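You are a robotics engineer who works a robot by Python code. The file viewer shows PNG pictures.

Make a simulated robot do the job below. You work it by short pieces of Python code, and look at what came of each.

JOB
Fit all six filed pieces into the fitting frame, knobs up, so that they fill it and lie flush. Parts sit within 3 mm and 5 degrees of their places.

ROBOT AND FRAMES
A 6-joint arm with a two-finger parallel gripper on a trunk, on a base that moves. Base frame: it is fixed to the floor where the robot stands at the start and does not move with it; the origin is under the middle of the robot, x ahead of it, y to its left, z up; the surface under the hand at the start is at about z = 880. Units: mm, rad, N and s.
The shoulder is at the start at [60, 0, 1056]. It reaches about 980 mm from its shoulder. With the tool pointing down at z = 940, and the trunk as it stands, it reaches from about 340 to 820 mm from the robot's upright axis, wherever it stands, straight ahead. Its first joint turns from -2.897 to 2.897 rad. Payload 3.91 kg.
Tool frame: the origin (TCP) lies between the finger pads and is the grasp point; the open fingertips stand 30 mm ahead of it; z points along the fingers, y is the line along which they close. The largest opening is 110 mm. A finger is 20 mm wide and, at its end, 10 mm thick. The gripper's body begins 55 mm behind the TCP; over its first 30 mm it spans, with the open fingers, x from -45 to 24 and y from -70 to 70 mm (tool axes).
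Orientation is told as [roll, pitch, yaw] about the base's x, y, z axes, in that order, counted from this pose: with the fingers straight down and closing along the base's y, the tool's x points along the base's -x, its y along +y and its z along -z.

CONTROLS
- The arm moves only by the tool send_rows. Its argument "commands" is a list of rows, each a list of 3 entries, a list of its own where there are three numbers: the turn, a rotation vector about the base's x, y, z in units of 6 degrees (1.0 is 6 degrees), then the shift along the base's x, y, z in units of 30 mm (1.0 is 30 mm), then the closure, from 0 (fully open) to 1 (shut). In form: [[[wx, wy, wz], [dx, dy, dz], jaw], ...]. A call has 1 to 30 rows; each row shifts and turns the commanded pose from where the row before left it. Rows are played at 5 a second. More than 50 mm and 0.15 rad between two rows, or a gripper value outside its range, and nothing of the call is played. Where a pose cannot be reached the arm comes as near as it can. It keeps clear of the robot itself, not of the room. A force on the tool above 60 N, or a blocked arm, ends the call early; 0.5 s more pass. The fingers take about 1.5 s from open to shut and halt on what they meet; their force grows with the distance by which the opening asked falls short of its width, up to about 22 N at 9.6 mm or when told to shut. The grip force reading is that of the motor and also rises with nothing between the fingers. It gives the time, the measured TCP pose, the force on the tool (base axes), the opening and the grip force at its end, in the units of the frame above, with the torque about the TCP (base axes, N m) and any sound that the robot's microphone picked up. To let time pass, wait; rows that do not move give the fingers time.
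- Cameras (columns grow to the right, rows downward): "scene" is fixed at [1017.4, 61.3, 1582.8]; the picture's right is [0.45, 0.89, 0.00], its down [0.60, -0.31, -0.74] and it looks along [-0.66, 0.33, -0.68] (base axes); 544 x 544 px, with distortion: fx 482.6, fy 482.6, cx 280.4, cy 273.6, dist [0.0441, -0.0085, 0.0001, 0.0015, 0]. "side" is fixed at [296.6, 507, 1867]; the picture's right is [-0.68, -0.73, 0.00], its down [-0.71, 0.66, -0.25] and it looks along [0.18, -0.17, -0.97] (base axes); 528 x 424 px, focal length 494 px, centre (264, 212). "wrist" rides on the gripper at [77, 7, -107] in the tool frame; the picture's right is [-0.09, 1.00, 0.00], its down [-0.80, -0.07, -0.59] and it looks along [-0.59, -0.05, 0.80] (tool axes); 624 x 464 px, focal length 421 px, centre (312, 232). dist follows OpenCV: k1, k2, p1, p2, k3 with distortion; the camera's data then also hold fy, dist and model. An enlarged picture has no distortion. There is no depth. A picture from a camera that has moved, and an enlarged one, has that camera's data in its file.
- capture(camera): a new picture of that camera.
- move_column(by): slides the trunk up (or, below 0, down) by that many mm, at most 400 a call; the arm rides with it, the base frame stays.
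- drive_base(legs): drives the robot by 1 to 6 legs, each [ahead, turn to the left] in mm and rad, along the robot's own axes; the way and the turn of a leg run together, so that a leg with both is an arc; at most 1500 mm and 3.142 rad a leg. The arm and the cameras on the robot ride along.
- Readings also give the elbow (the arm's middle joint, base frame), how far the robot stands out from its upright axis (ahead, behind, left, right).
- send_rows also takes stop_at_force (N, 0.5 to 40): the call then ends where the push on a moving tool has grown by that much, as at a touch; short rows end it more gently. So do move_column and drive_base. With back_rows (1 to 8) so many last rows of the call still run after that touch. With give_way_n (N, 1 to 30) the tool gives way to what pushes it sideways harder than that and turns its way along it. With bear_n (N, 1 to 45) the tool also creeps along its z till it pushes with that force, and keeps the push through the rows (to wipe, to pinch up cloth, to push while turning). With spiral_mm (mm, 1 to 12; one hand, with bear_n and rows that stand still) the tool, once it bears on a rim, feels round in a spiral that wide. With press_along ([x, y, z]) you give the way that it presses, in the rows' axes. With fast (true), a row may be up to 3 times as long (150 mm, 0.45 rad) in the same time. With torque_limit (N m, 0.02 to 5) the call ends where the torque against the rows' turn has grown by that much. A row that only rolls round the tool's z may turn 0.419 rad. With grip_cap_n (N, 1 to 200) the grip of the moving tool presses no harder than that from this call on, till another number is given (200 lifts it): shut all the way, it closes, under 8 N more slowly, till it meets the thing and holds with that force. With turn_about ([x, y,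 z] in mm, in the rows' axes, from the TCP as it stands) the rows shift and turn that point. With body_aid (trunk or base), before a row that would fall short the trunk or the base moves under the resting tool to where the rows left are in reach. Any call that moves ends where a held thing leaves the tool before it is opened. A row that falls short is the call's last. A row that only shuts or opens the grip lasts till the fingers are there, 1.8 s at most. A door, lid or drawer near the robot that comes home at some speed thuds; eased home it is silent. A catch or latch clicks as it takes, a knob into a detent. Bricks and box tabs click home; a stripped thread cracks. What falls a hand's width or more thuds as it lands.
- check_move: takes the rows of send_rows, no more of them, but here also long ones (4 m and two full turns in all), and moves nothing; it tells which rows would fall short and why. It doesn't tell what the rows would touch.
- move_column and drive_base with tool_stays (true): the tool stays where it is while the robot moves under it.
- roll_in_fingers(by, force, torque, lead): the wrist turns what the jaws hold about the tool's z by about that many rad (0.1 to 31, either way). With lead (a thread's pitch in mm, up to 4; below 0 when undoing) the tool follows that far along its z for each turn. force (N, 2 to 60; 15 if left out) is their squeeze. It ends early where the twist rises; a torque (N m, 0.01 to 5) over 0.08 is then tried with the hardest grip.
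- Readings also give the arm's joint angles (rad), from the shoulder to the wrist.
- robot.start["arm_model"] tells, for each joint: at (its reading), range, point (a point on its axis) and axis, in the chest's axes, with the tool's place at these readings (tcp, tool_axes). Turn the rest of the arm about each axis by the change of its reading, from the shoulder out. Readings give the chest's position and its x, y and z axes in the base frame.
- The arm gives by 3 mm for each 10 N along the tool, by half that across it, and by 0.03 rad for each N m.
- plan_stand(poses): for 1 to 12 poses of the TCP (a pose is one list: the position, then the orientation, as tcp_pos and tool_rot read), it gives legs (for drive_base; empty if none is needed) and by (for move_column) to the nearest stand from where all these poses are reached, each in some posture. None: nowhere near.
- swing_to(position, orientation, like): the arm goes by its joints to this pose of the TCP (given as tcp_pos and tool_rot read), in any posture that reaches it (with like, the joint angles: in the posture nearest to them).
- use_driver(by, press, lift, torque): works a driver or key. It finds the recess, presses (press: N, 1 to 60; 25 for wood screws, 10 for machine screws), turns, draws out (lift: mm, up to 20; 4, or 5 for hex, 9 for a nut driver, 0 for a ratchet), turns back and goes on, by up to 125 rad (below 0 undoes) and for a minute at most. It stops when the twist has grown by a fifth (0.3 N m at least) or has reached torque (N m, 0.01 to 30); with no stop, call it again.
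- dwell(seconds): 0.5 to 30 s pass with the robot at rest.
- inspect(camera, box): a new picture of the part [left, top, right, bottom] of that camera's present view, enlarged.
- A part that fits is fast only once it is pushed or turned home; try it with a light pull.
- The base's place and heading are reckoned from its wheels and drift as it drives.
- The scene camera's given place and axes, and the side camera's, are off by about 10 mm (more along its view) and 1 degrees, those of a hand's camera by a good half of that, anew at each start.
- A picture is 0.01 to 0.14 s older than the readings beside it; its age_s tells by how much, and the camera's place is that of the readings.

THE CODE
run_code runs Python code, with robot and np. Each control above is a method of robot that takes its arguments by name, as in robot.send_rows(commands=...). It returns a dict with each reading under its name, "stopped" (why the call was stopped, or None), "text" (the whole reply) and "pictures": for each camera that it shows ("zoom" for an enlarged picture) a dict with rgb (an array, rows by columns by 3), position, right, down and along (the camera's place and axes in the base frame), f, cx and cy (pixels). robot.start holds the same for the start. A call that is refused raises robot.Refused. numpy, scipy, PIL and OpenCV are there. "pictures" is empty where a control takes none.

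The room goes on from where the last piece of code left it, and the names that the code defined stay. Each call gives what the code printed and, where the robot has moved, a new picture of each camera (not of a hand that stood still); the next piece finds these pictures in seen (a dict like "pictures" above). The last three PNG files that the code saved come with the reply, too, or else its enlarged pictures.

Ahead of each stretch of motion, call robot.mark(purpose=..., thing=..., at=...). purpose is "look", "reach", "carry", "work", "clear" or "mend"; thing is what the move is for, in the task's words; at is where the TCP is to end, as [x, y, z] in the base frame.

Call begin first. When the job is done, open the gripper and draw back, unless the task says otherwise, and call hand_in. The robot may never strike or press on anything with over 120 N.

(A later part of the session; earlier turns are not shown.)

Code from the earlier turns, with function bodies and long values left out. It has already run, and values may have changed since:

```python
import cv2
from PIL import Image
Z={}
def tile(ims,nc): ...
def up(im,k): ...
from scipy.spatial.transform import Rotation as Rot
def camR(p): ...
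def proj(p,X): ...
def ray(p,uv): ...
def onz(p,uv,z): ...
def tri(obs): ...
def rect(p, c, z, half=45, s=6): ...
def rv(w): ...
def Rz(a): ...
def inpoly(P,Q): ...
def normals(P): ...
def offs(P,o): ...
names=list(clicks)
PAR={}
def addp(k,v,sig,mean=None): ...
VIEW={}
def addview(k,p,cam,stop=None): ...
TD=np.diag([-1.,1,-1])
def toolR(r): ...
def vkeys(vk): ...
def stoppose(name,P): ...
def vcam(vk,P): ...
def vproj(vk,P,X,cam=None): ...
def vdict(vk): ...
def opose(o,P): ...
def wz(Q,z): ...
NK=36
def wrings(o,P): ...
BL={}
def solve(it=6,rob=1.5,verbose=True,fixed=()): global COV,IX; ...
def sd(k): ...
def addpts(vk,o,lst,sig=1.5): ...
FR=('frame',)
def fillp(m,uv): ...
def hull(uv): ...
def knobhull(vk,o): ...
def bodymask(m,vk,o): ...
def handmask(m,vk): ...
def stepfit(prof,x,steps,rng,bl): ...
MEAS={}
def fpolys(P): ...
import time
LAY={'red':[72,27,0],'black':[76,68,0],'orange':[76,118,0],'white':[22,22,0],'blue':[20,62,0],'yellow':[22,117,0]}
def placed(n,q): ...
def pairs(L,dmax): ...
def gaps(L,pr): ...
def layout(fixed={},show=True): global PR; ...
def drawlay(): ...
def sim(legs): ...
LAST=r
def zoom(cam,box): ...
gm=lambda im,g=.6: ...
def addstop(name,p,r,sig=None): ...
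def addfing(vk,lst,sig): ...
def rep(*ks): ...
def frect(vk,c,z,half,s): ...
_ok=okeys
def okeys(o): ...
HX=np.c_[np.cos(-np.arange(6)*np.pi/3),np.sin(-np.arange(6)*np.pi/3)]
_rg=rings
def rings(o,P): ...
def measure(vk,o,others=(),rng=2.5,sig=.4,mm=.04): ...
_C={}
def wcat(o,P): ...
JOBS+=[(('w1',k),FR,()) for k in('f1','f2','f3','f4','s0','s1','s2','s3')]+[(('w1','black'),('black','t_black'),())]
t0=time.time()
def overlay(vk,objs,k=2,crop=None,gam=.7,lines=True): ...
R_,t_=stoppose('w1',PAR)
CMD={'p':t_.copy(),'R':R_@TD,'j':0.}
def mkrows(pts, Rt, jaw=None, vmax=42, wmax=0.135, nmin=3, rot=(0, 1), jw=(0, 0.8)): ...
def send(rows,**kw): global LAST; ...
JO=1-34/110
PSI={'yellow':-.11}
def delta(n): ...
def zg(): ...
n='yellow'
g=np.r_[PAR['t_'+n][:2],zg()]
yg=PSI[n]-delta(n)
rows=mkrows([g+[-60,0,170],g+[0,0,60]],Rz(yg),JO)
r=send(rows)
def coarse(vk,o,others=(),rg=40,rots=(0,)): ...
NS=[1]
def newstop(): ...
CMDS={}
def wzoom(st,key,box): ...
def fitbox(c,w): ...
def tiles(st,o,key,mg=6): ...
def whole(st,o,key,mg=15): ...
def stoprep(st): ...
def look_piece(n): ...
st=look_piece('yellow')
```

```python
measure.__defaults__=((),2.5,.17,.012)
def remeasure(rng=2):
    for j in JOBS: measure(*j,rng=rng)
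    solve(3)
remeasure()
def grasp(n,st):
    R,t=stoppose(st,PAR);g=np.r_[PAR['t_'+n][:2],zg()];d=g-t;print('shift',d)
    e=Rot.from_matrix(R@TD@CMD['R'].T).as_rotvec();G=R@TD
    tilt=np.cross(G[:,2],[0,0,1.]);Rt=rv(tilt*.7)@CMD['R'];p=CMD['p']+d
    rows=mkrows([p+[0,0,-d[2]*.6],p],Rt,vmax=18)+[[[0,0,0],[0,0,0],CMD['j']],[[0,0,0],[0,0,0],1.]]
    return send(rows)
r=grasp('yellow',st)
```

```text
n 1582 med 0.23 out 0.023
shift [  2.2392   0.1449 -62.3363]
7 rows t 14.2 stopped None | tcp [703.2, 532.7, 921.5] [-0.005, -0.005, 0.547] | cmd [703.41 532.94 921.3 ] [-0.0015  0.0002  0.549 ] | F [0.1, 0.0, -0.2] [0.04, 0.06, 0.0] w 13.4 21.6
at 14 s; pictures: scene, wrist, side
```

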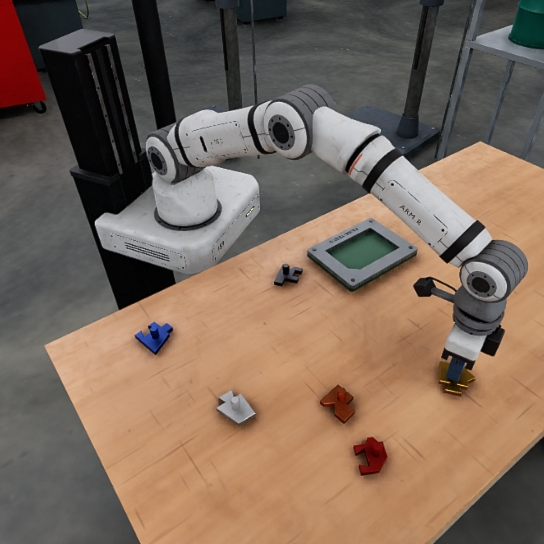

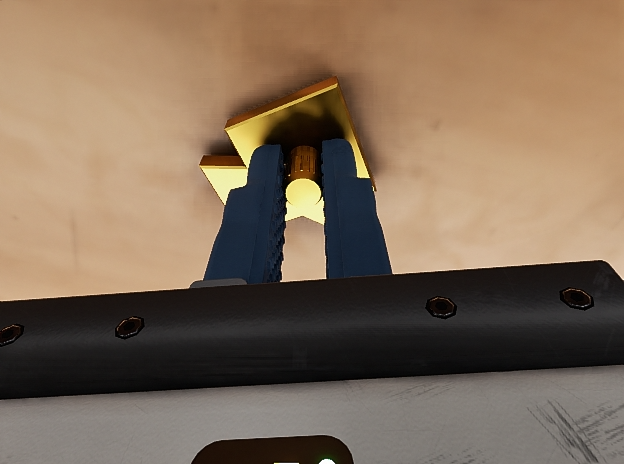

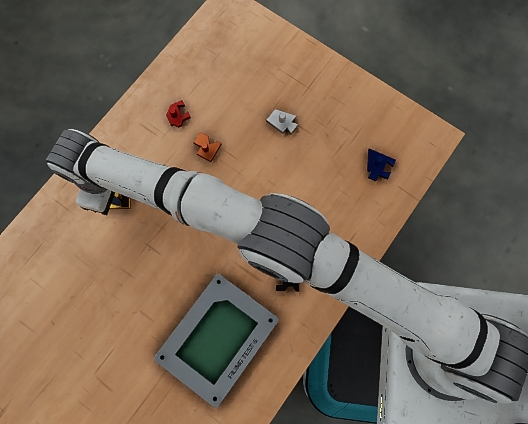

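```python
def handmask(m,vk):
    v=VIEW[vk]
    if 'width' not in v: return
    Rt,t=stoppose(v['stop'],PAR);w=v['width']/2
    for s in(1,-1):
        for secs in(((30.3,10.5,9),(10,11,10.5)),((12,11,14),(-50,13,18))):
            X=np.array([[x,s*y,z] for z,xx,th in secs for x in(-xx,xx) for y in(w-1,w+th)])
            fillp(m,hull(vproj(vk,PAR,X@Rt.T+t)))
    X=np.array([[x,y,z] for x in(-45,22) for y in(-75,75) for z in(-55,-62 if v['cam']=='wrist' else -260)])
    fillp(m,hull(vproj(vk,PAR,X@Rt.T+t)))
def inhand_init(n,key,st,R,t,sig=[1.5,1,1.5,.02,.02,.05]):
    Rt,tt=stoppose(st,PAR);G=Rt@TD;M=G.T@R;tl=np.cross([0,0,1.],M[:,2]);M2=rv(-tl)@M
    addp(key,[*(G.T@(t-tt)),tl[0],tl[1],np.arctan2(M2[1,0],M2[0,0])],sig);return (n,key,st)
def fzoom(cam,st,key,X,w=None):
    S0=VIEW[cam,'frame'];R,t=vcam((cam,'frame'),PAR);c=R@(X-t);p=robot.start['pictures'][cam];xy=c[:2]/c[2]
    if cam=='scene': xy=xy*(1+.0441*(xy@xy))
    u,v=xy*p['f']+[p['cx'],p['cy']];a,b=(45,45) if cam=='scene' else (44,35)
    if w: a,b=a*w,b*w
    addview((cam,st+key),zoom(cam,[u-a,v-b,u+a,v+b]),cam,st);VIEW[cam,st+key]['width']=LAST['width'];return (cam,st+key)
HELD={}
def look_held(n):
    st=newstop();o=inhand_init(n,'h_'+n+st,st,*opose((n,'t_'+n),PAR));HELD[n]=o
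    def fn(P):
        R,t=opose(o,P);return np.r_[(t[2]-P['g'][0])/.15,R[:2,2]/.006,(t[:2]-P['t_'+n][:2])/.7]
    BL['prior',o]=(okeys(o)+['t_'+n],fn)
    vk=whole(st,o,n);print(coarse(vk,o,rg=20,rots=np.arange(-.03,.031,.01)));solve(2,rob=20,verbose=False)
    for rng in(5,3): measure(vk,o,rng=rng);solve(2,rob=4,verbose=False)
    T=tiles(st,o,n)+[fzoom('scene',st,n,opose(o,PAR)[1])];js=[(k,o,()) for k in T];BL.pop(('e',vk,o));JOBS.extend(js)
    for rng in(4,2.5,2):
        c=[measure(*j,rng=rng) for j in js];solve(2,verbose=rng==2)
    print(c,'rms',[float(BL['e',k,o][1](PAR).std().round(2)) for k in T if ('e',k,o) in BL]);stoprep(st);rep(o[1],'g','cam_wrist')
    R,t=opose(o,PAR);print('piece',t,Rot.from_matrix(R).as_euler('xyz'),'was',PAR['t_'+n])
    Image.fromarray(tile([overlay(k,[o],1) for k in T[:4]],2)).save('a.png');return st
st=look_held('yellow')
```

```text
(np.float64(6.938893903907228e-18), array([-2, -2]))
n 1744 med 0.22 out 0.013
[24, 22, 44, 30, 37] rms [0.26, 0.27, 0.25, 0.31, 0.35]
w3 vision tcp [703.7  532.07 921.48] -cmd [ 0.28 -0.86  0.18] [-0.0009 -0.0055 -0.0029] s [ 0.0413  0.238   0.1074  0.     -0.     -0.0003]
h_yelloww3 [ -0.2656  -0.0122 -42.0466   0.0036   0.0035   0.2941] +- [0.2131 0.1337 0.5771 0.0009 0.0008 0.0135]
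g [879.4478   9.276    0.8172  22.0141   5.849 ] +- [0.6364 0.018  0.0031 0.0322 0.0079]
cam_wrist [ 2.6322  3.8796 -0.3717  0.0073 -0.0008 -0.0057] +- [0.2144 0.3338 0.5375 0.0008 0.001  0.001 ]
piece [703.7304 531.8275 879.4331] [-0.0016  0.      0.8403] was [703.7186 531.6868   0.8402]
at 14 s; pictures: a.png
```

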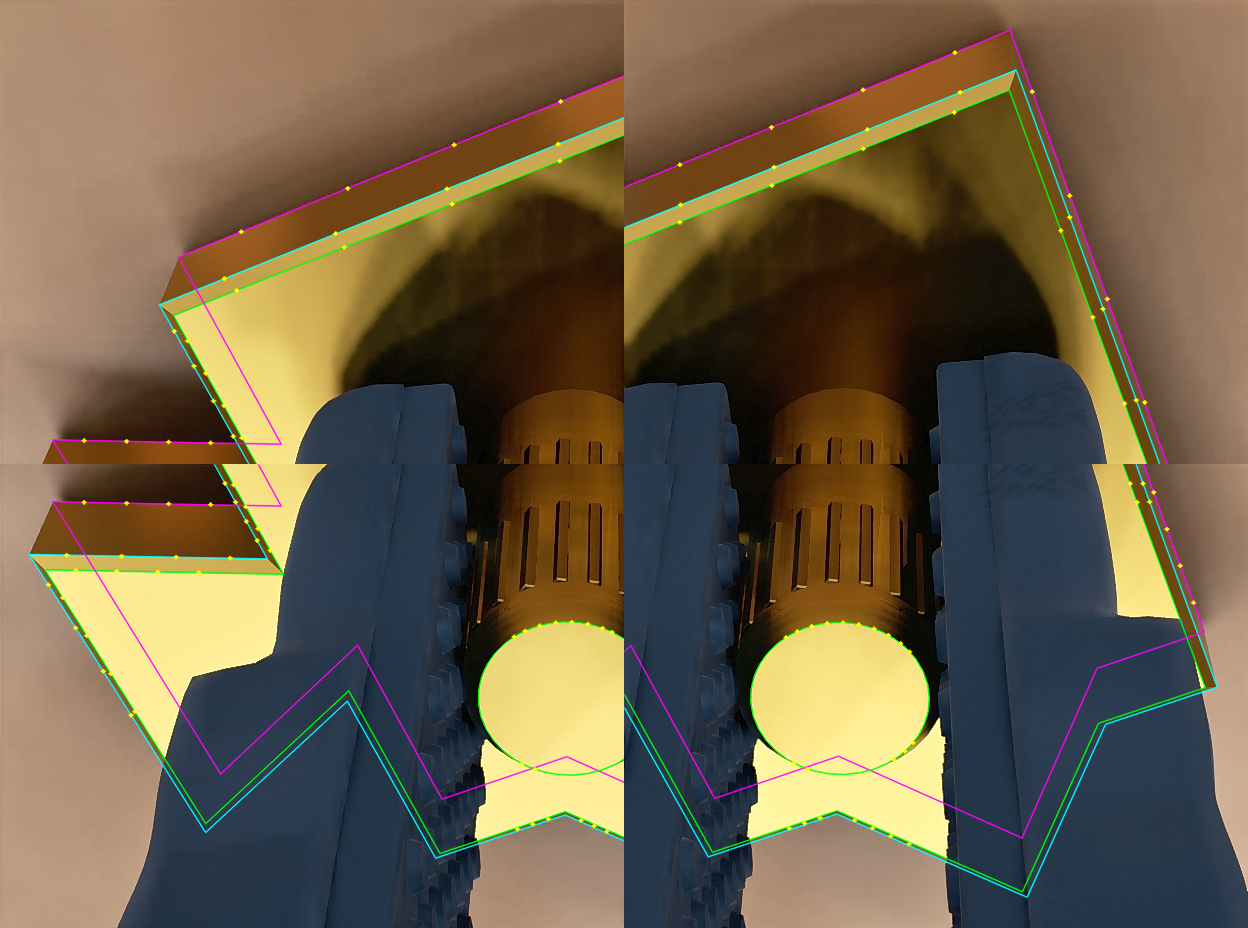

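```python
INF={}   # pieces lying in the frame: name -> object
ONT=set(names)
def target(n,dz,off=(0,0,0)):
    Rf,tf=opose(FR,PAR);q=LAY[n]+np.array(off,float);return Rf@Rz(q[2]),tf+Rf@np.array([q[0],q[1],PAR['fg'][3]+dz])
def cmd_for(n,Rp,tp):
    o=HELD[n];R,t=opose(o,PAR);Rt,tt=stoppose(o[2],PAR);dR=Rp@R.T;tn=tp+dR@(tt-t);p,Rc=CMDS[o[2]]
    return p+(tn-tt),dR@Rc
def pdist(P,q):
    a=P;d=np.roll(P,-1,0)-P;t=np.clip(((q-a)*d).sum(1)/(d*d).sum(1),0,1);return np.linalg.norm(a+d*t[:,None]-q,axis=1).min()*(-1 if inpoly(P,q[None])[0] else 1)
def pathcheck(n,rows):
    o=HELD[n];q=PAR[o[1]];Rt,p=stoppose(o[2],PAR);R=Rt@TD;m=1e9
    obs=[opose(x,PAR)[1] for x in INF.values()]+[opose((k,'t_'+k),PAR)[1] for k in ONT if k!=n]
    for a,b,c in rows:
        for _ in range(5):
            p=p+6*np.array(b);R=rv(np.array(a)*np.radians(6)/5)@R;X=wz(PAR['sh_'+n].reshape(-1,2),0)@(R@Rz(q[5])).T+p+R@q[:3]
            for k in obs: m=min(m,np.hypot(max(pdist(X[:,:2],k[:2])-7.3,0),max(X[:,2].min()-k[2]-31.3,0)))
    print('least clearance to knobs',round(m,1))
def carry(n,dz=4,off=(0,0,0),turn=None):
    ONT.discard(n);p,R=cmd_for(n,*target(n,dz,off));s=CMD['p'].copy()
    rows=mkrows([s+[0,0,60],s+[0,0,110],p+[0,0,110],p+[0,0,80],p+[0,0,40],p],R,rot=(.12,.78),vmax=36,**({'turn':turn} if turn else {}))
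    rows+=[[[0,0,0],[0,0,0],1.]]
    pathcheck(n,rows);return rows,p
rows,p=carry('yellow',4,(1,-1,0));print(robot.check_move(commands=rows)['text'])
robot.mark(purpose='carry',thing='yellow filed piece',at=[float(x) for x in p-[0,0,13]])
r=send(rows)
```

```text
least clearance to knobs 165.0
every row is in reach
21 rows t 16.5 stopped stopped in row 9: the held thing left the tool; the commanded pose is now the measured one | tcp [577.3, 558.4, 1011.9] [-0.003, -0.003, 0.278] | cmd [327.79 616.92 942.07] [ 0.      0.0007 -0.1104] | F [-0.4, 0.3, -0.8] [-0.01, 0.02, -0.01] w 0.2 17.5
at 16 s; pictures: scene, wrist, side
```

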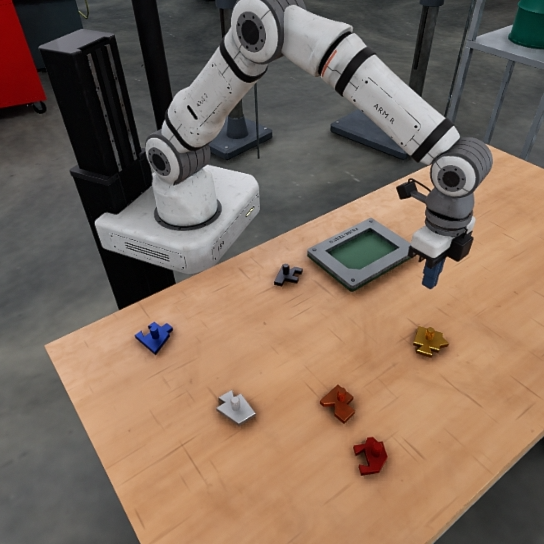

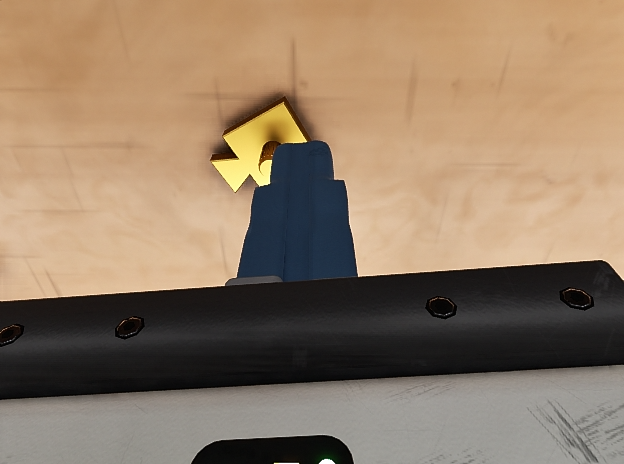

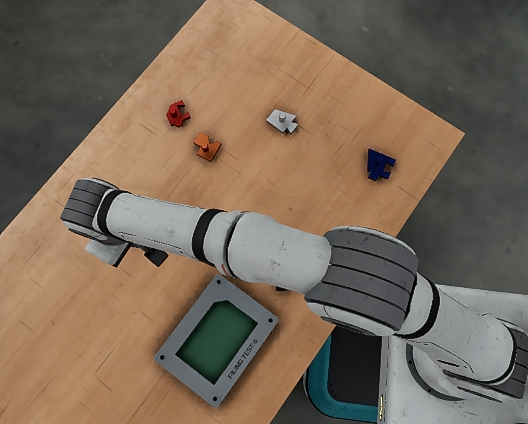

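```python
print(r['text'])
for a,b,c in rows: print(np.round(np.array(a)*np.radians(6),3),np.round(np.array(b)*30,1),c)
a=zoom('scene',[385,297,475,387]);b=zoom('scene',[390,215,480,305]);c=zoom('wrist',[190,80,370,214])
Z['scene','yellow2']=a
Image.fromarray(np.hstack([a['rgb'],gm(b['rgb'])])).save('a.png');Image.fromarray(up(c['rgb'],2)).save('b.png')
```

```text
time_s: 16.5
tcp_pos: [577.3, 558.4, 1011.9]
tool_rot: [-0.003, -0.003, 0.278]
contact_force: [-0.4, 0.3, -0.8]
wrist_torque: [-0.01, 0.02, -0.01]
width: 0.2
grip_force: 17.5
joint angles: [0.209, 0.63, 0.0, 1.426, -0.005, 1.082, 0.206]
elbow: [271.7, 396.9, 1356.0]
joints allow a turn about the tool's z of: [2.793, -3.142]
trunk travel left (down, up): [-481.0, 129.0]
robot x, y, heading: [-12.3, 236.2, 0.693]
stands out: [707.0, 260.0, 263.0, 263.0]
chest position: [-11.6, 238.2, 1055.7]
chest axes: [[0.7703, 0.6376, 0.0001], [-0.6376, 0.7703, -0.0002], [-0.0002, 0.0001, 1.0]]
stopped in row 9: the held thing left the tool; the commanded pose is now the measured one
[ 0.  0. -0.] [-0.   0.   2.9] 1.0
[ 0.  0. -0.] [-0.2  0.1  8.6] 1.0
[ 0.     0.    -0.005] [-2.3  0.5 14.1] 1.0
[ 0.     0.    -0.033] [-9.3  2.1 17.5] 1.0
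[ 0.     0.    -0.057] [-19.2   4.3  16.4] 1.0
[ 0.     0.    -0.059] [-27.7   6.2  13.6] 1.0
[ 0.     0.    -0.059] [-31.9   7.1  10.3] 1.0
[ 0.     0.    -0.059] [-32.7   7.3   7.4] 1.0
[ 0.     0.    -0.059] [-33.1   7.4   5.3] 1.0
[ 0.     0.    -0.059] [-33.3   7.4   3.6] 1.0
[ 0.     0.    -0.059] [-33.4   7.5   2. ] 1.0
[ 0.     0.    -0.059] [-33.5   7.5   0.2] 1.0
[ 0.     0.    -0.059] [-33.4   7.5  -2.1] 1.0
[ 0.     0.    -0.057] [-33.1   7.4  -5.5] 1.0
[ 0.     0.    -0.033] [-28.7   6.4 -10.8] 1.0
[ 0.     0.    -0.005] [-17.8   4.  -17.7] 1.0
[ 0.  0. -0.] [ -5.2   1.2 -19.2] 1.0
[ 0.  0. -0.] [ -0.6   0.1 -14.3] 1.0
[ 0.  0. -0.] [-0.   0.  -8.6] 1.0
[ 0.  0. -0.] [-0.   0.  -2.9] 1.0
[0. 0. 0.] [0 0 0] 1.0
at 16 s; pictures: a.png, b.png
```

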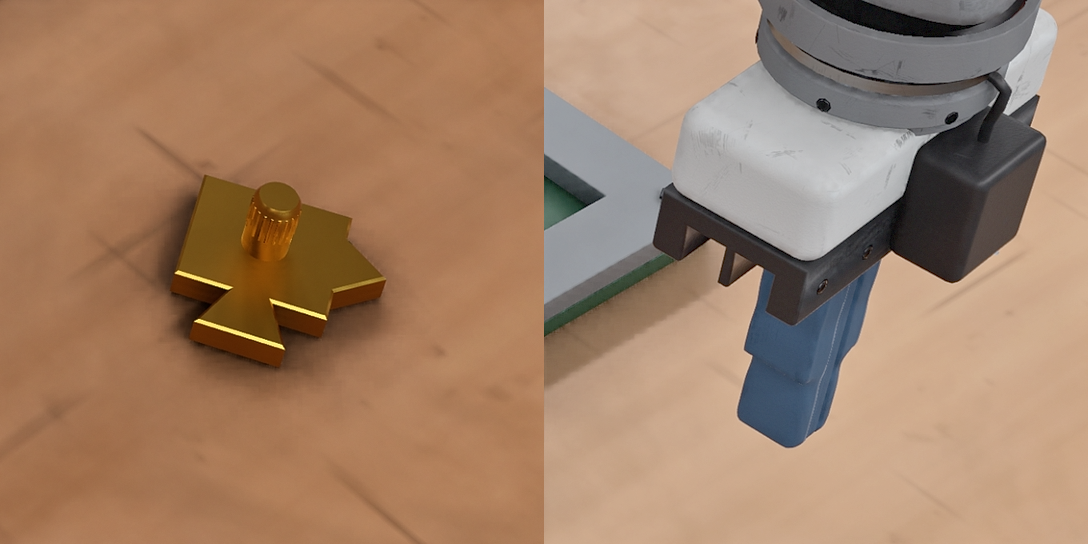

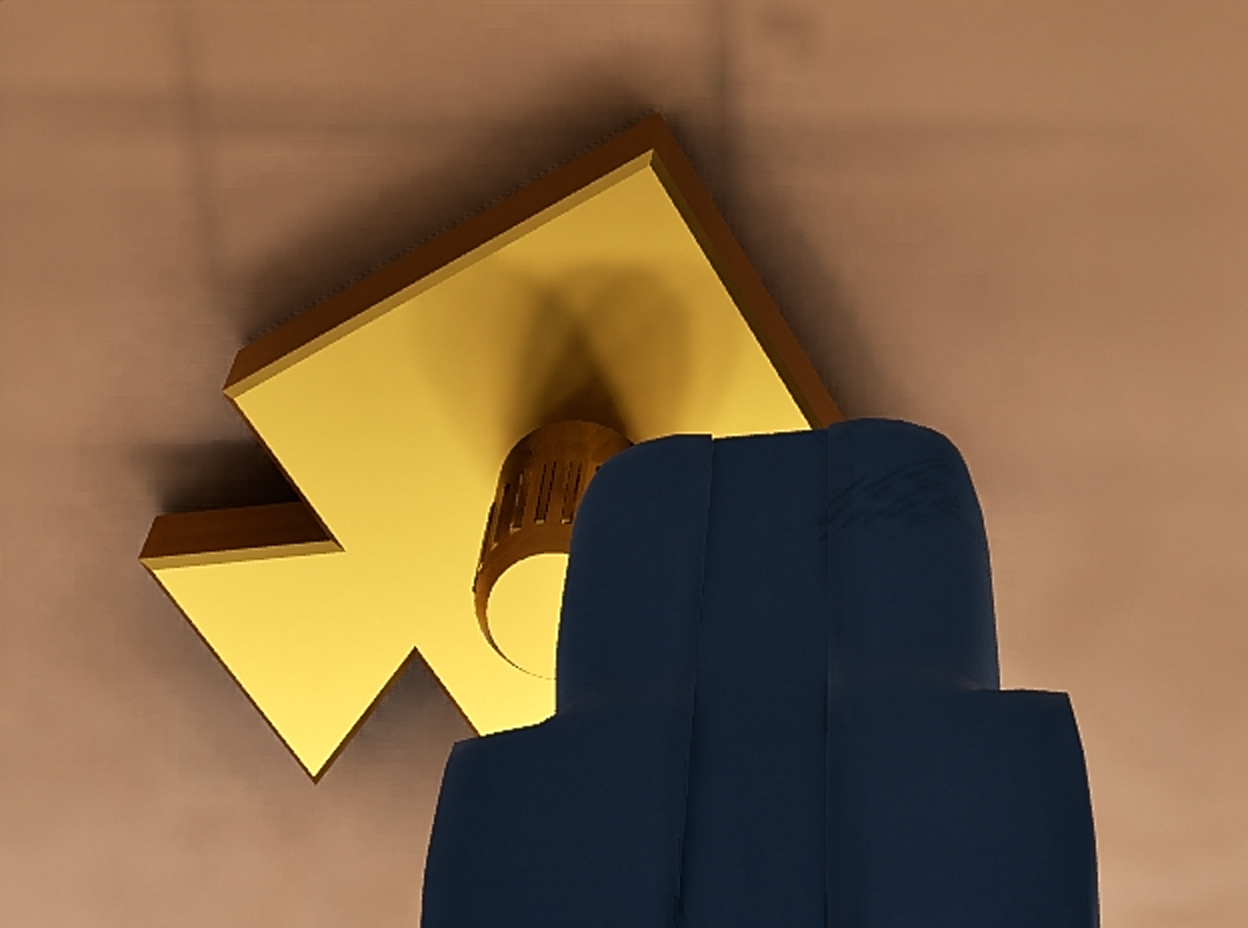

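```python
TK={n:'t_'+n for n in names}
def delta(n): return (PAR['fr'][2]+LAY[n][2]-PAR[TK[n]][2]+np.pi)%(2*np.pi)-np.pi
st=newstop()
def resync(st):
    R,t=stoppose(st,PAR);CMD['p']=t.copy();CMD['R']=R@TD;CMDS[st]=(t.copy(),R@TD)
addview(('scene','yellow2'),Z['scene','yellow2'],'scene')
TK['yellow']='t_yellow2';addp('t_yellow2',[605,540,.7],[50,50,.5]);o=('yellow','t_yellow2')
addpts(('scene','yellow2'),o,[('k',0,(278,196)),(1,4,(386,280)),(1,1,(204,175)),(1,0,(173,275))])
vk=wzoom(st,'yellow',[190,80,370,214]);addpts(vk,o,[(1,1,(326.5,74)),(1,0,(111.5,195)),(1,9,(69,279)),(1,8,(158,393))])
solve(4,rob=1e3);js=[(vk,o,()),(('scene','yellow2'),o,())];JOBS+=js
for rng in(4,2): print([measure(*j,rng=rng) for j in js]);solve(2,rob=3)
resync(st);rep('t_yellow2','g');stoprep(st)
```

```text
n 1760 med 0.31 out 0.005
[44, 77]
n 1865 med 0.29 out 0.01
[54, 76]
n 1874 med 0.28 out 0.009
t_yellow2 [621.0766 545.4468   0.6975] +- [0.2856 0.2525 0.0135]
g [879.6033   9.2741   0.817   22.0324   5.8531] +- [0.6144 0.017  0.003  0.0301 0.0076]
w4 vision tcp [ 577.87  558.13 1012.34] -cmd [0. 0. 0.] [0. 0. 0.] s [-0.1687  0.2153 -0.1875 -0.0001 -0.0001 -0.0003]
at 16 s; pictures: 085_zoom.png
```

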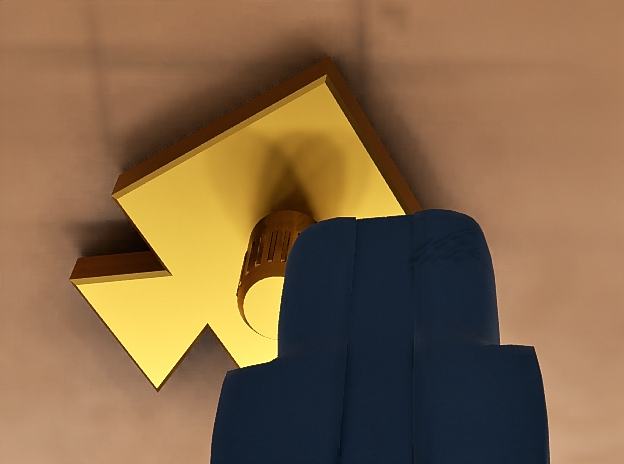

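```python
def zg(): return PAR['g'][0]+PAR['g'][1]+32.3
n='yellow';g=np.r_[PAR[TK[n]][:2],zg()]
rows=mkrows([g+[0,0,80],g+[0,0,60],g+[0,0,30],g],Rz(.3),JO,vmax=17,jw=(0,.2),rot=(0,.6))+[[[0,0,0],[0,0,0],JO],[[0,0,0],[0,0,0],1.]]
robot.mark(purpose='mend',thing='yellow filed piece (slipped from the fingers)',at=[float(x) for x in g])
r=send(rows)
def look_held(n,table=True):
    st=newstop()
    if table:
        o=inhand_init(n,'h_'+n+st,st,*opose((n,TK[n]),PAR));tk=TK[n]
        def fn(P):
            R,t=opose(o,P);return np.r_[(t[2]-P['g'][0])/.15,R[:2,2]/.006,(t[:2]-P[tk][:2])/.7]
        BL['prior',o]=(okeys(o)+[tk],fn)
    else:
        o=(n,'h_'+n+st,st);addp(o[1],PAR[HELD[n][1]],[1,.3,1,.01,.03,.03])
    HELD[n]=o
    vk=whole(st,o,n);print(coarse(vk,o,rg=30,rots=np.arange(-.03,.031,.01)));solve(2,rob=20,verbose=False)
    for rng in(5,3): measure(vk,o,rng=rng);solve(2,rob=8,verbose=False)
    T=tiles(st,o,n)+[fzoom('scene',st,n,opose(o,PAR)[1])];js=[(k,o,()) for k in T];BL.pop(('e',vk,o));JOBS.extend(js)
    for rng in(4,2.5,2):
        c=[measure(*j,rng=rng) for j in js];solve(2,verbose=rng==2,rob=rng-.5)
    print(c,'rms',[float(BL['e',k,o][1](PAR).std().round(2)) for k in T if ('e',k,o) in BL]);stoprep(st);rep(o[1],'g','cam_wrist')
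    R,t=opose(o,PAR);print('piece',t,Rot.from_matrix(R).as_euler('xyz'),'was',PAR[TK[n]])
    Image.fromarray(tile([overlay(k,[o],1) for k in T[:4]],2)).save('a.png');return st
st=look_held('yellow')
```

```text
12 rows t 19.4 stopped None | tcp [620.8, 547.2, 920.0] [-0.004, -0.001, 0.304] | cmd [621.08 545.45 921.18] [0.  0.  0.3] | F [-0.3, 0.3, -0.3] [-0.03, -0.02, 0.01] w 13.4 21.6
(np.float64(6.938893903907228e-18), array([ 5, -6]))
n 2030 med 0.23 out 0.011
[20, 23, 39, 33, 36] rms [0.3, 0.3, 0.18, 0.23, 0.52]
w5 vision tcp [621.14 546.23 920.36] -cmd [ 0.06  0.79 -0.81] [-0.003  -0.0029  0.0035] s [ 0.6658 -0.0326  0.0988  0.0003 -0.0005 -0.0005]
h_yelloww5 [ -0.4974  -0.0031 -40.8857   0.0037   0.0023   0.3945] +- [0.2038 0.1309 0.5346 0.0008 0.0007 0.0128]
g [879.5422   9.2781   0.8179  22.0153   5.8465] +- [0.5768 0.0162 0.0026 0.0298 0.0074]
cam_wrist [ 2.618   3.8927 -0.3506  0.0073 -0.0008 -0.006 ] +- [0.201  0.3165 0.5006 0.0008 0.001  0.001 ]
piece [620.7821 545.9586 879.4763] [0.0002 0.0004 0.698 ] was [620.948  545.4641   0.6972]
at 19 s; pictures: scene, wrist, side, a.png
```

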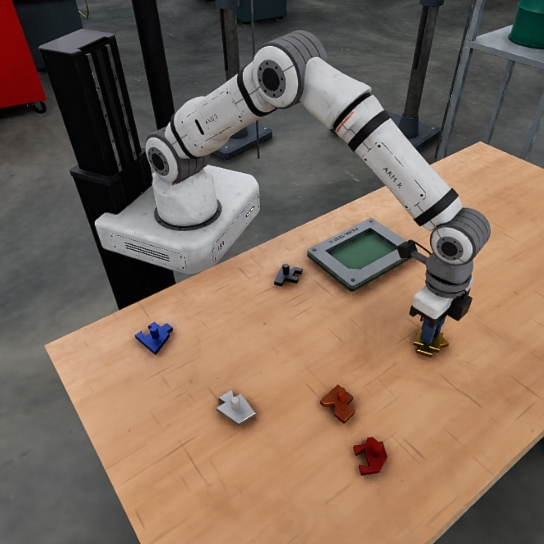

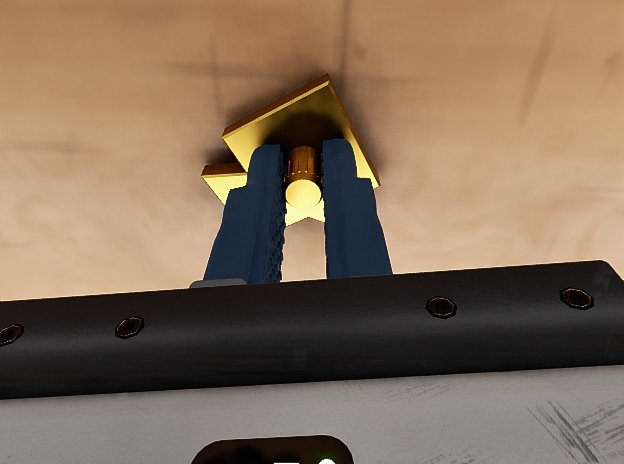

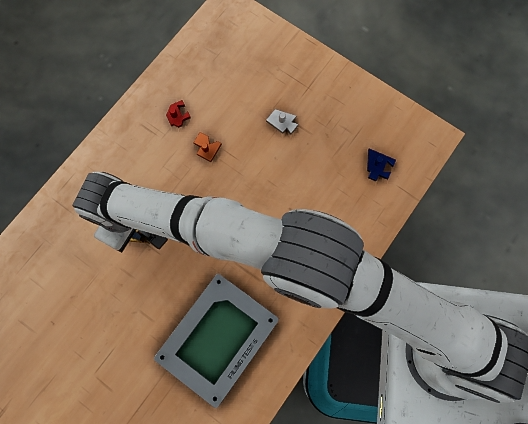

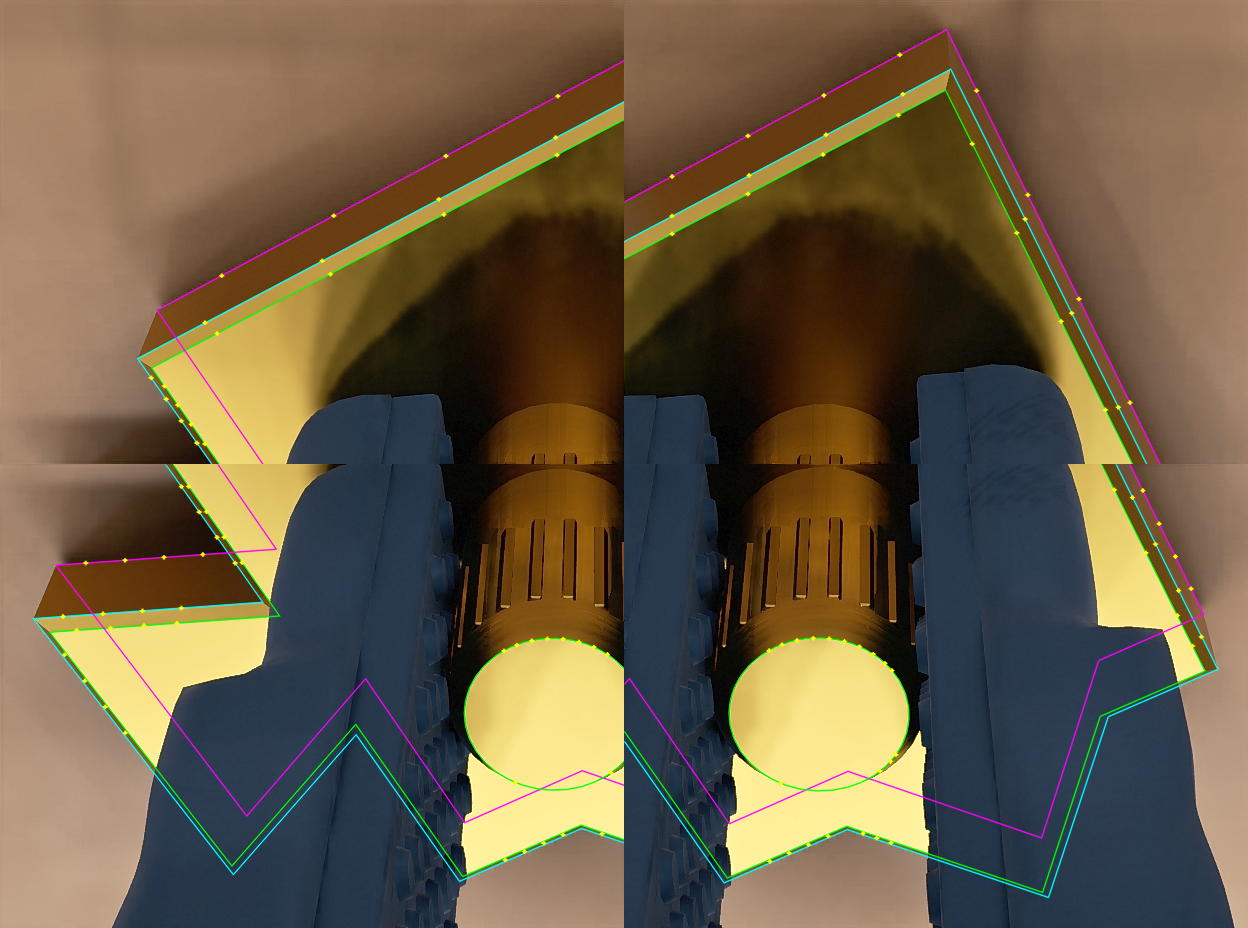

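```python
robot.mark(purpose='mend',thing='yellow filed piece (check the new grip)',at=[float(x) for x in CMD['p']+[-5,1,15]])
r=send(mkrows([CMD['p']+[0,0,10],CMD['p']+[-5,1,15]],CMD['R'],vmax=8)+[[[0,0,0],[0,0,0],1.]]*5);print(r['text'])
st=look_held('yellow',False)
```

```text
8 rows t 21.1 stopped None | tcp [617.1, 547.3, 935.4] [-0.004, -0.001, 0.304] | cmd [616.08 546.45 936.18] [0.  0.  0.3] | F [-0.4, -0.2, -1.8] [0.0, 0.02, 0.01] w 13.3 21.9
time_s: 21.1
tcp_pos: [617.1, 547.3, 935.4]
tool_rot: [-0.004, -0.001, 0.304]
contact_force: [-0.4, -0.2, -1.8]
mean force: [-0.32, 0.06, -2.13]
wrist_torque: [0.0, 0.02, 0.01]
width: 13.3
grip_force: 21.9
joint angles: [0.253, 0.787, 0.0, 1.361, -0.003, 0.993, 0.136]
elbow: [314.5, 409.4, 1314.4]
joints allow a turn about the tool's z of: [2.793, -3.142]
trunk travel left (down, up): [-481.0, 129.0]
robot x, y, heading: [-12.3, 236.2, 0.693]
stands out: [733.0, 260.0, 263.0, 263.0]
chest position: [-11.0, 238.4, 1055.7]
chest axes: [[0.7702, 0.6378, -0.0004], [-0.6378, 0.7702, 0.0], [0.0003, 0.0002, 1.0]]
(np.float64(6.938893903907228e-18), array([0, 0]))
n 2182 med 0.23 out 0.01
[20, 24, 38, 34, 36] rms [0.28, 0.28, 0.18, 0.33, 0.42]
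w6 vision tcp [616.39 546.98 935.54] -cmd [ 0.31  0.53 -0.64] [-0.0027 -0.0018  0.0038] s [-0.4927  0.2093  0.2474  0.0005 -0.0001 -0.0003]
h_yelloww6 [ -0.5134  -0.0193 -40.8697   0.0037   0.0021   0.3939] +- [0.195  0.1198 0.4695 0.0008 0.0007 0.0116]
g [879.4962   9.2806   0.8179  22.021    5.8467] +- [0.5113 0.0154 0.0023 0.0294 0.0072]
cam_wrist [ 2.6091  3.8914 -0.3926  0.0073 -0.0008 -0.0062] +- [0.1877 0.2938 0.4468 0.0007 0.0009 0.001 ]
piece [615.9824 546.6988 894.666 ] [0.0009 0.0008 0.6976] was [621.0373 545.408    0.6967]
at 21 s; pictures: scene, wrist, side, a.png
```

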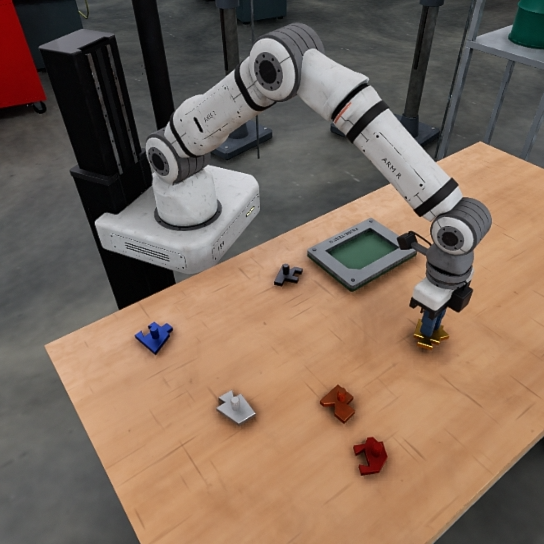

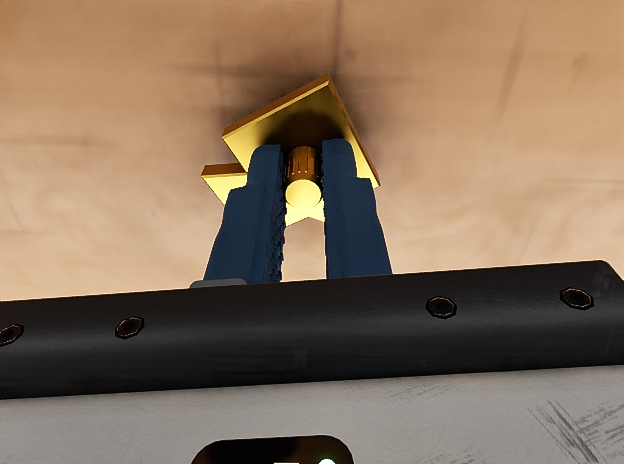

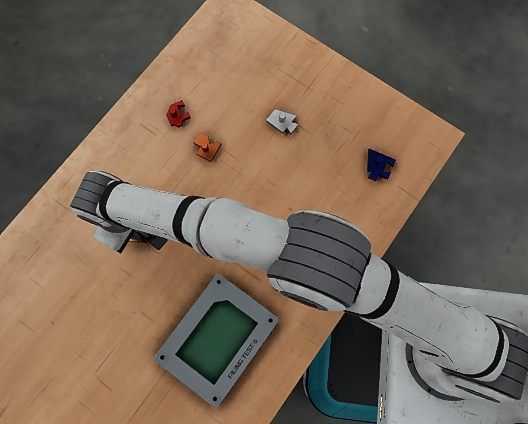

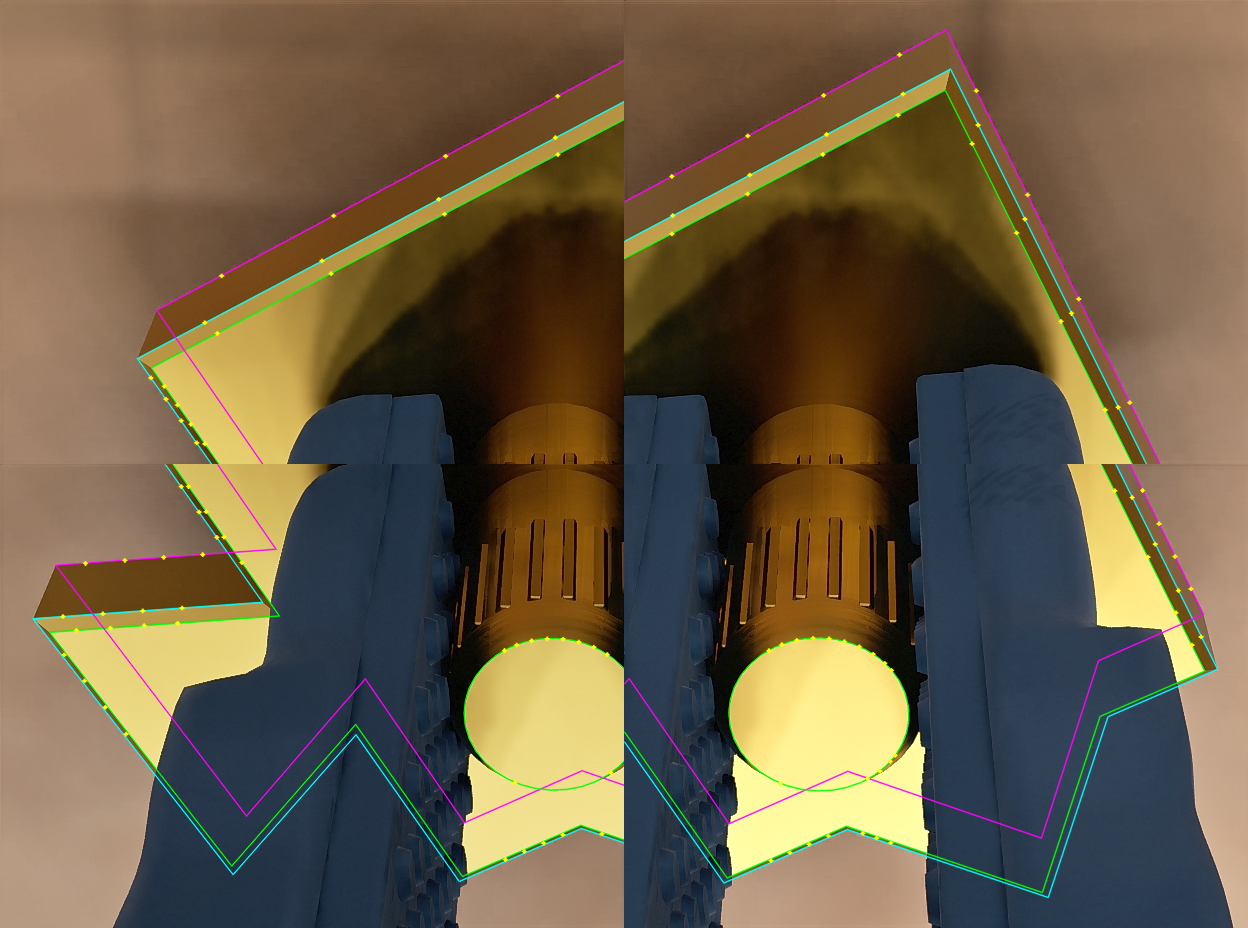

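```python
def carry(n,dz=4,off=(0,0,0),h0=(45,60),h1=(45,40,25),vmax=27,rot=(.1,.8)):
    ONT.discard(n);p,R=cmd_for(n,*target(n,dz,off));s=CMD['p'].copy()
    rows=mkrows([s+[0,0,h] for h in h0]+[p+[0,0,h] for h in h1]+[p],R,rot=rot,vmax=vmax)
    rows+=[[[0,0,0],[0,0,0],1.]]
    pathcheck(n,rows);return rows,p
rows,p=carry('yellow',4,(.7,-.7,0),h0=(22,),h1=(20,14))
robot.mark(purpose='carry',thing='yellow filed piece',at=[float(x) for x in p-[0,0,13]])
r=send(rows)
```

```text
least clearance to knobs 168.5
18 rows t 24.8 stopped None | tcp [328.4, 617.5, 941.4] [0.004, -0.001, -0.213] | cmd [327.69 615.58 941.77] [-0.0005 -0.0011 -0.2168] | F [-0.4, 0.2, -2.9] [0.0, 0.0, 0.01] w 13.3 22.2
at 25 s; pictures: scene, wrist, side
```

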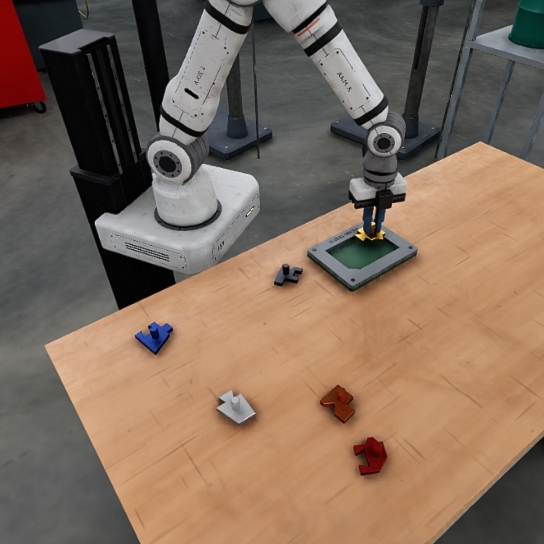

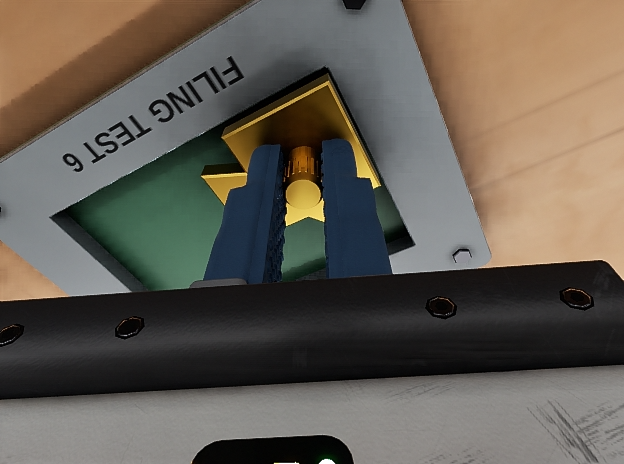

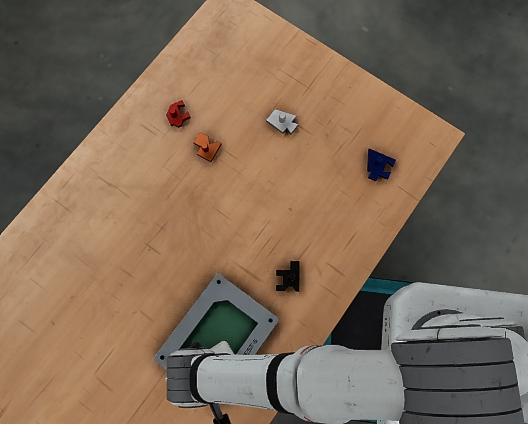

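```python
def relpose(o):
    Rf,tf=opose(FR,PAR);R,t=opose(o,PAR);M=Rf.T@R;q=Rf.T@(t-tf);e=Rot.from_matrix(M).as_euler('xyz')
    return np.array([q[0],q[1],e[2]]),q[2]-PAR['fg'][3],e[:2]
def gaprep(n,q):
    L=dict(LAY);L.update({k:PAR[x[1]] for k,x in INF.items()});L[n]=q;g=gaps(L,PR);d={}
    for p,x in zip(PR,g):
        if n in(p[0],p[3]):
            k,e=(p[3],p[1]) if p[0]==n else (p[0],p[4])
            if k in INF or k=='frame': d.setdefault((k,e),[]).append(round(float(x),2))
    print('gaps',d)
def look_frame(n=None,newposes=(),link=.05):
    st=newstop();objs=[FR]
    for k in newposes:
        old=PAR[INF[k][1]];INF[k]=(k,'f_'+k+st);addp(INF[k][1],old,[.3,.3,.01])
    objs+=list(INF.values())
    if n:
        ok=HELD[n][1];o=(n,'h_'+n+st,st);addp(o[1],PAR[ok],[2,1,2,.03,.05,.05]);HELD[n]=o;objs.append(o)
        BL['link',o]=([ok,o[1]],lambda P:(P[ok]-P[o[1]])/np.array([1,1,1,.02,.02,.02])/link)
    vk=wzoom(st,'all',[90,0,510,312]);print('frame',coarse(vk,FR,objs,rg=20))
    solve(2,rob=20,verbose=False)
    if n:
        v2=whole(st,o,n);a,s=coarse(v2,o,objs,rg=30,rots=np.arange(-.04,.041,.01));print('held',round(a,3),s)
        if abs(a)>.005 or abs(s).max()>1: BL.pop(('link',o));solve(2,rob=20,verbose=False)
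    for rng in(4,2.5):
        for x in objs:
            if x[0]!=n: measure(vk,x,objs,rng=rng if x==FR else 2)
        if n: measure(v2,o,objs,rng=rng)
        solve(2,rob=6,verbose=False)
    for k in list(BL):
        if k[0]=='e' and k[1][0]==st: BL.pop(k)
    T=[wzoom(st,'g%d%d'%(iy,ix),[x,y,x+140,y+104]) for iy,y in enumerate((0,97,194)) for ix,x in enumerate((0,121,242,363,484))]
    Rf,tf=opose(FR,PAR);sv=fzoom('scene',st,'fr',tf+Rf@[46,69,17]);js=[(k,x,objs) for k in T+[sv] for x in objs]
    for rng in(4,2.5,2):
        js=[j for j in js if measure(*j,rng=rng if j[0][0]!='scene' else 2)];solve(2,verbose=rng==2,rob=rng-.5)
    JOBS.extend(js)
    for x in objs:
        for cam in('wrist','scene'):
            rr=[BL['e',k,y][1](PAR) for k,y,_ in js if y==x and VIEW[k]['cam']==cam]
            if rr: rr=np.concatenate(rr);print(' ',x[0],cam,len(rr),np.median(abs(rr)).round(2),(abs(rr)>2).mean().round(2),end=';')
    print();stoprep(st);layout({k:PAR[x[1]].copy() for k,x in INF.items()} if 0 else {})
    for k,x in INF.items(): print(k,'off nominal',PAR[x[1]]-LAY[k])
    if n:
        q,dz,tl=relpose(o);print('in hand',PAR[o[1]],'change',PAR[o[1]]-PAR[ok]);print(n,'off nominal',q-LAY[n],'dz',round(dz,2),'tilt',tl);gaprep(n,q)
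    Image.fromarray(tile([overlay(T[5*iy+ix],objs,1) for iy in range(3) for ix in(1,2,3)],3)).save('a.png')
    Image.fromarray(up(VIEW[sv]['p']['rgb'],2)).save('b.png');return st
t0=time.time();st=look_frame('yellow');print(time.time()-t0);rep('fr','fg','fe','g','cam_wrist')
```

```text
frame (0, array([-1,  1]))
held 0.0 [0 0]
n 2533 med 0.26 out 0.018
  frame wrist 127 0.34 0.06;  frame scene 68 0.47 0.13;  yellow wrist 121 0.23 0.0;  yellow scene 29 0.24 0.0;
w7 vision tcp [328.06 616.54 941.65] -cmd [ 0.38  0.96 -0.12] [0.0034 0.0011 0.0008] s [-0.151   0.2329  0.185  -0.0012  0.0005 -0.0016]
gap pp, pf [0.3196 0.2772] rms 0.151 min -0.17 max 0.88
in hand [ -0.5998  -0.0203 -40.7708   0.003    0.0021   0.3932] change [ 0.0065 -0.0144  0.0023 -0.0003  0.0001  0.0001]
yellow off nominal [ 0.7231  0.1448 -0.0039] dz 4.58 tilt [0.0063 0.0004]
gaps {('frame', 0): [0.9, 1.01], ('frame', 1): [0.06, 0.18]}
19.208078861236572
fr [324.8702 497.7314   0.1796] +- [0.3001 0.2799 0.0009]
fg [ 92.3252 138.4915  18.6131  16.6991  29.4516   8.7542  31.2649] +- [0.0807 0.1166 0.033  0.0446 0.0291 0.0287 0.0325]
fe [0.3526 0.7384 4.3574 1.9003 0.0335] +- [0.0242 0.0126 0.0471 0.0682 0.0605]
g [879.609    9.2723   0.82    22.0087   5.8432] +- [0.4851 0.0139 0.002  0.0268 0.0063]
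cam_wrist [ 2.712   3.822  -0.4382  0.0075 -0.0002 -0.0059] +- [0.172  0.2816 0.4305 0.0006 0.0008 0.0009]
at 25 s; pictures: a.png, b.png
```

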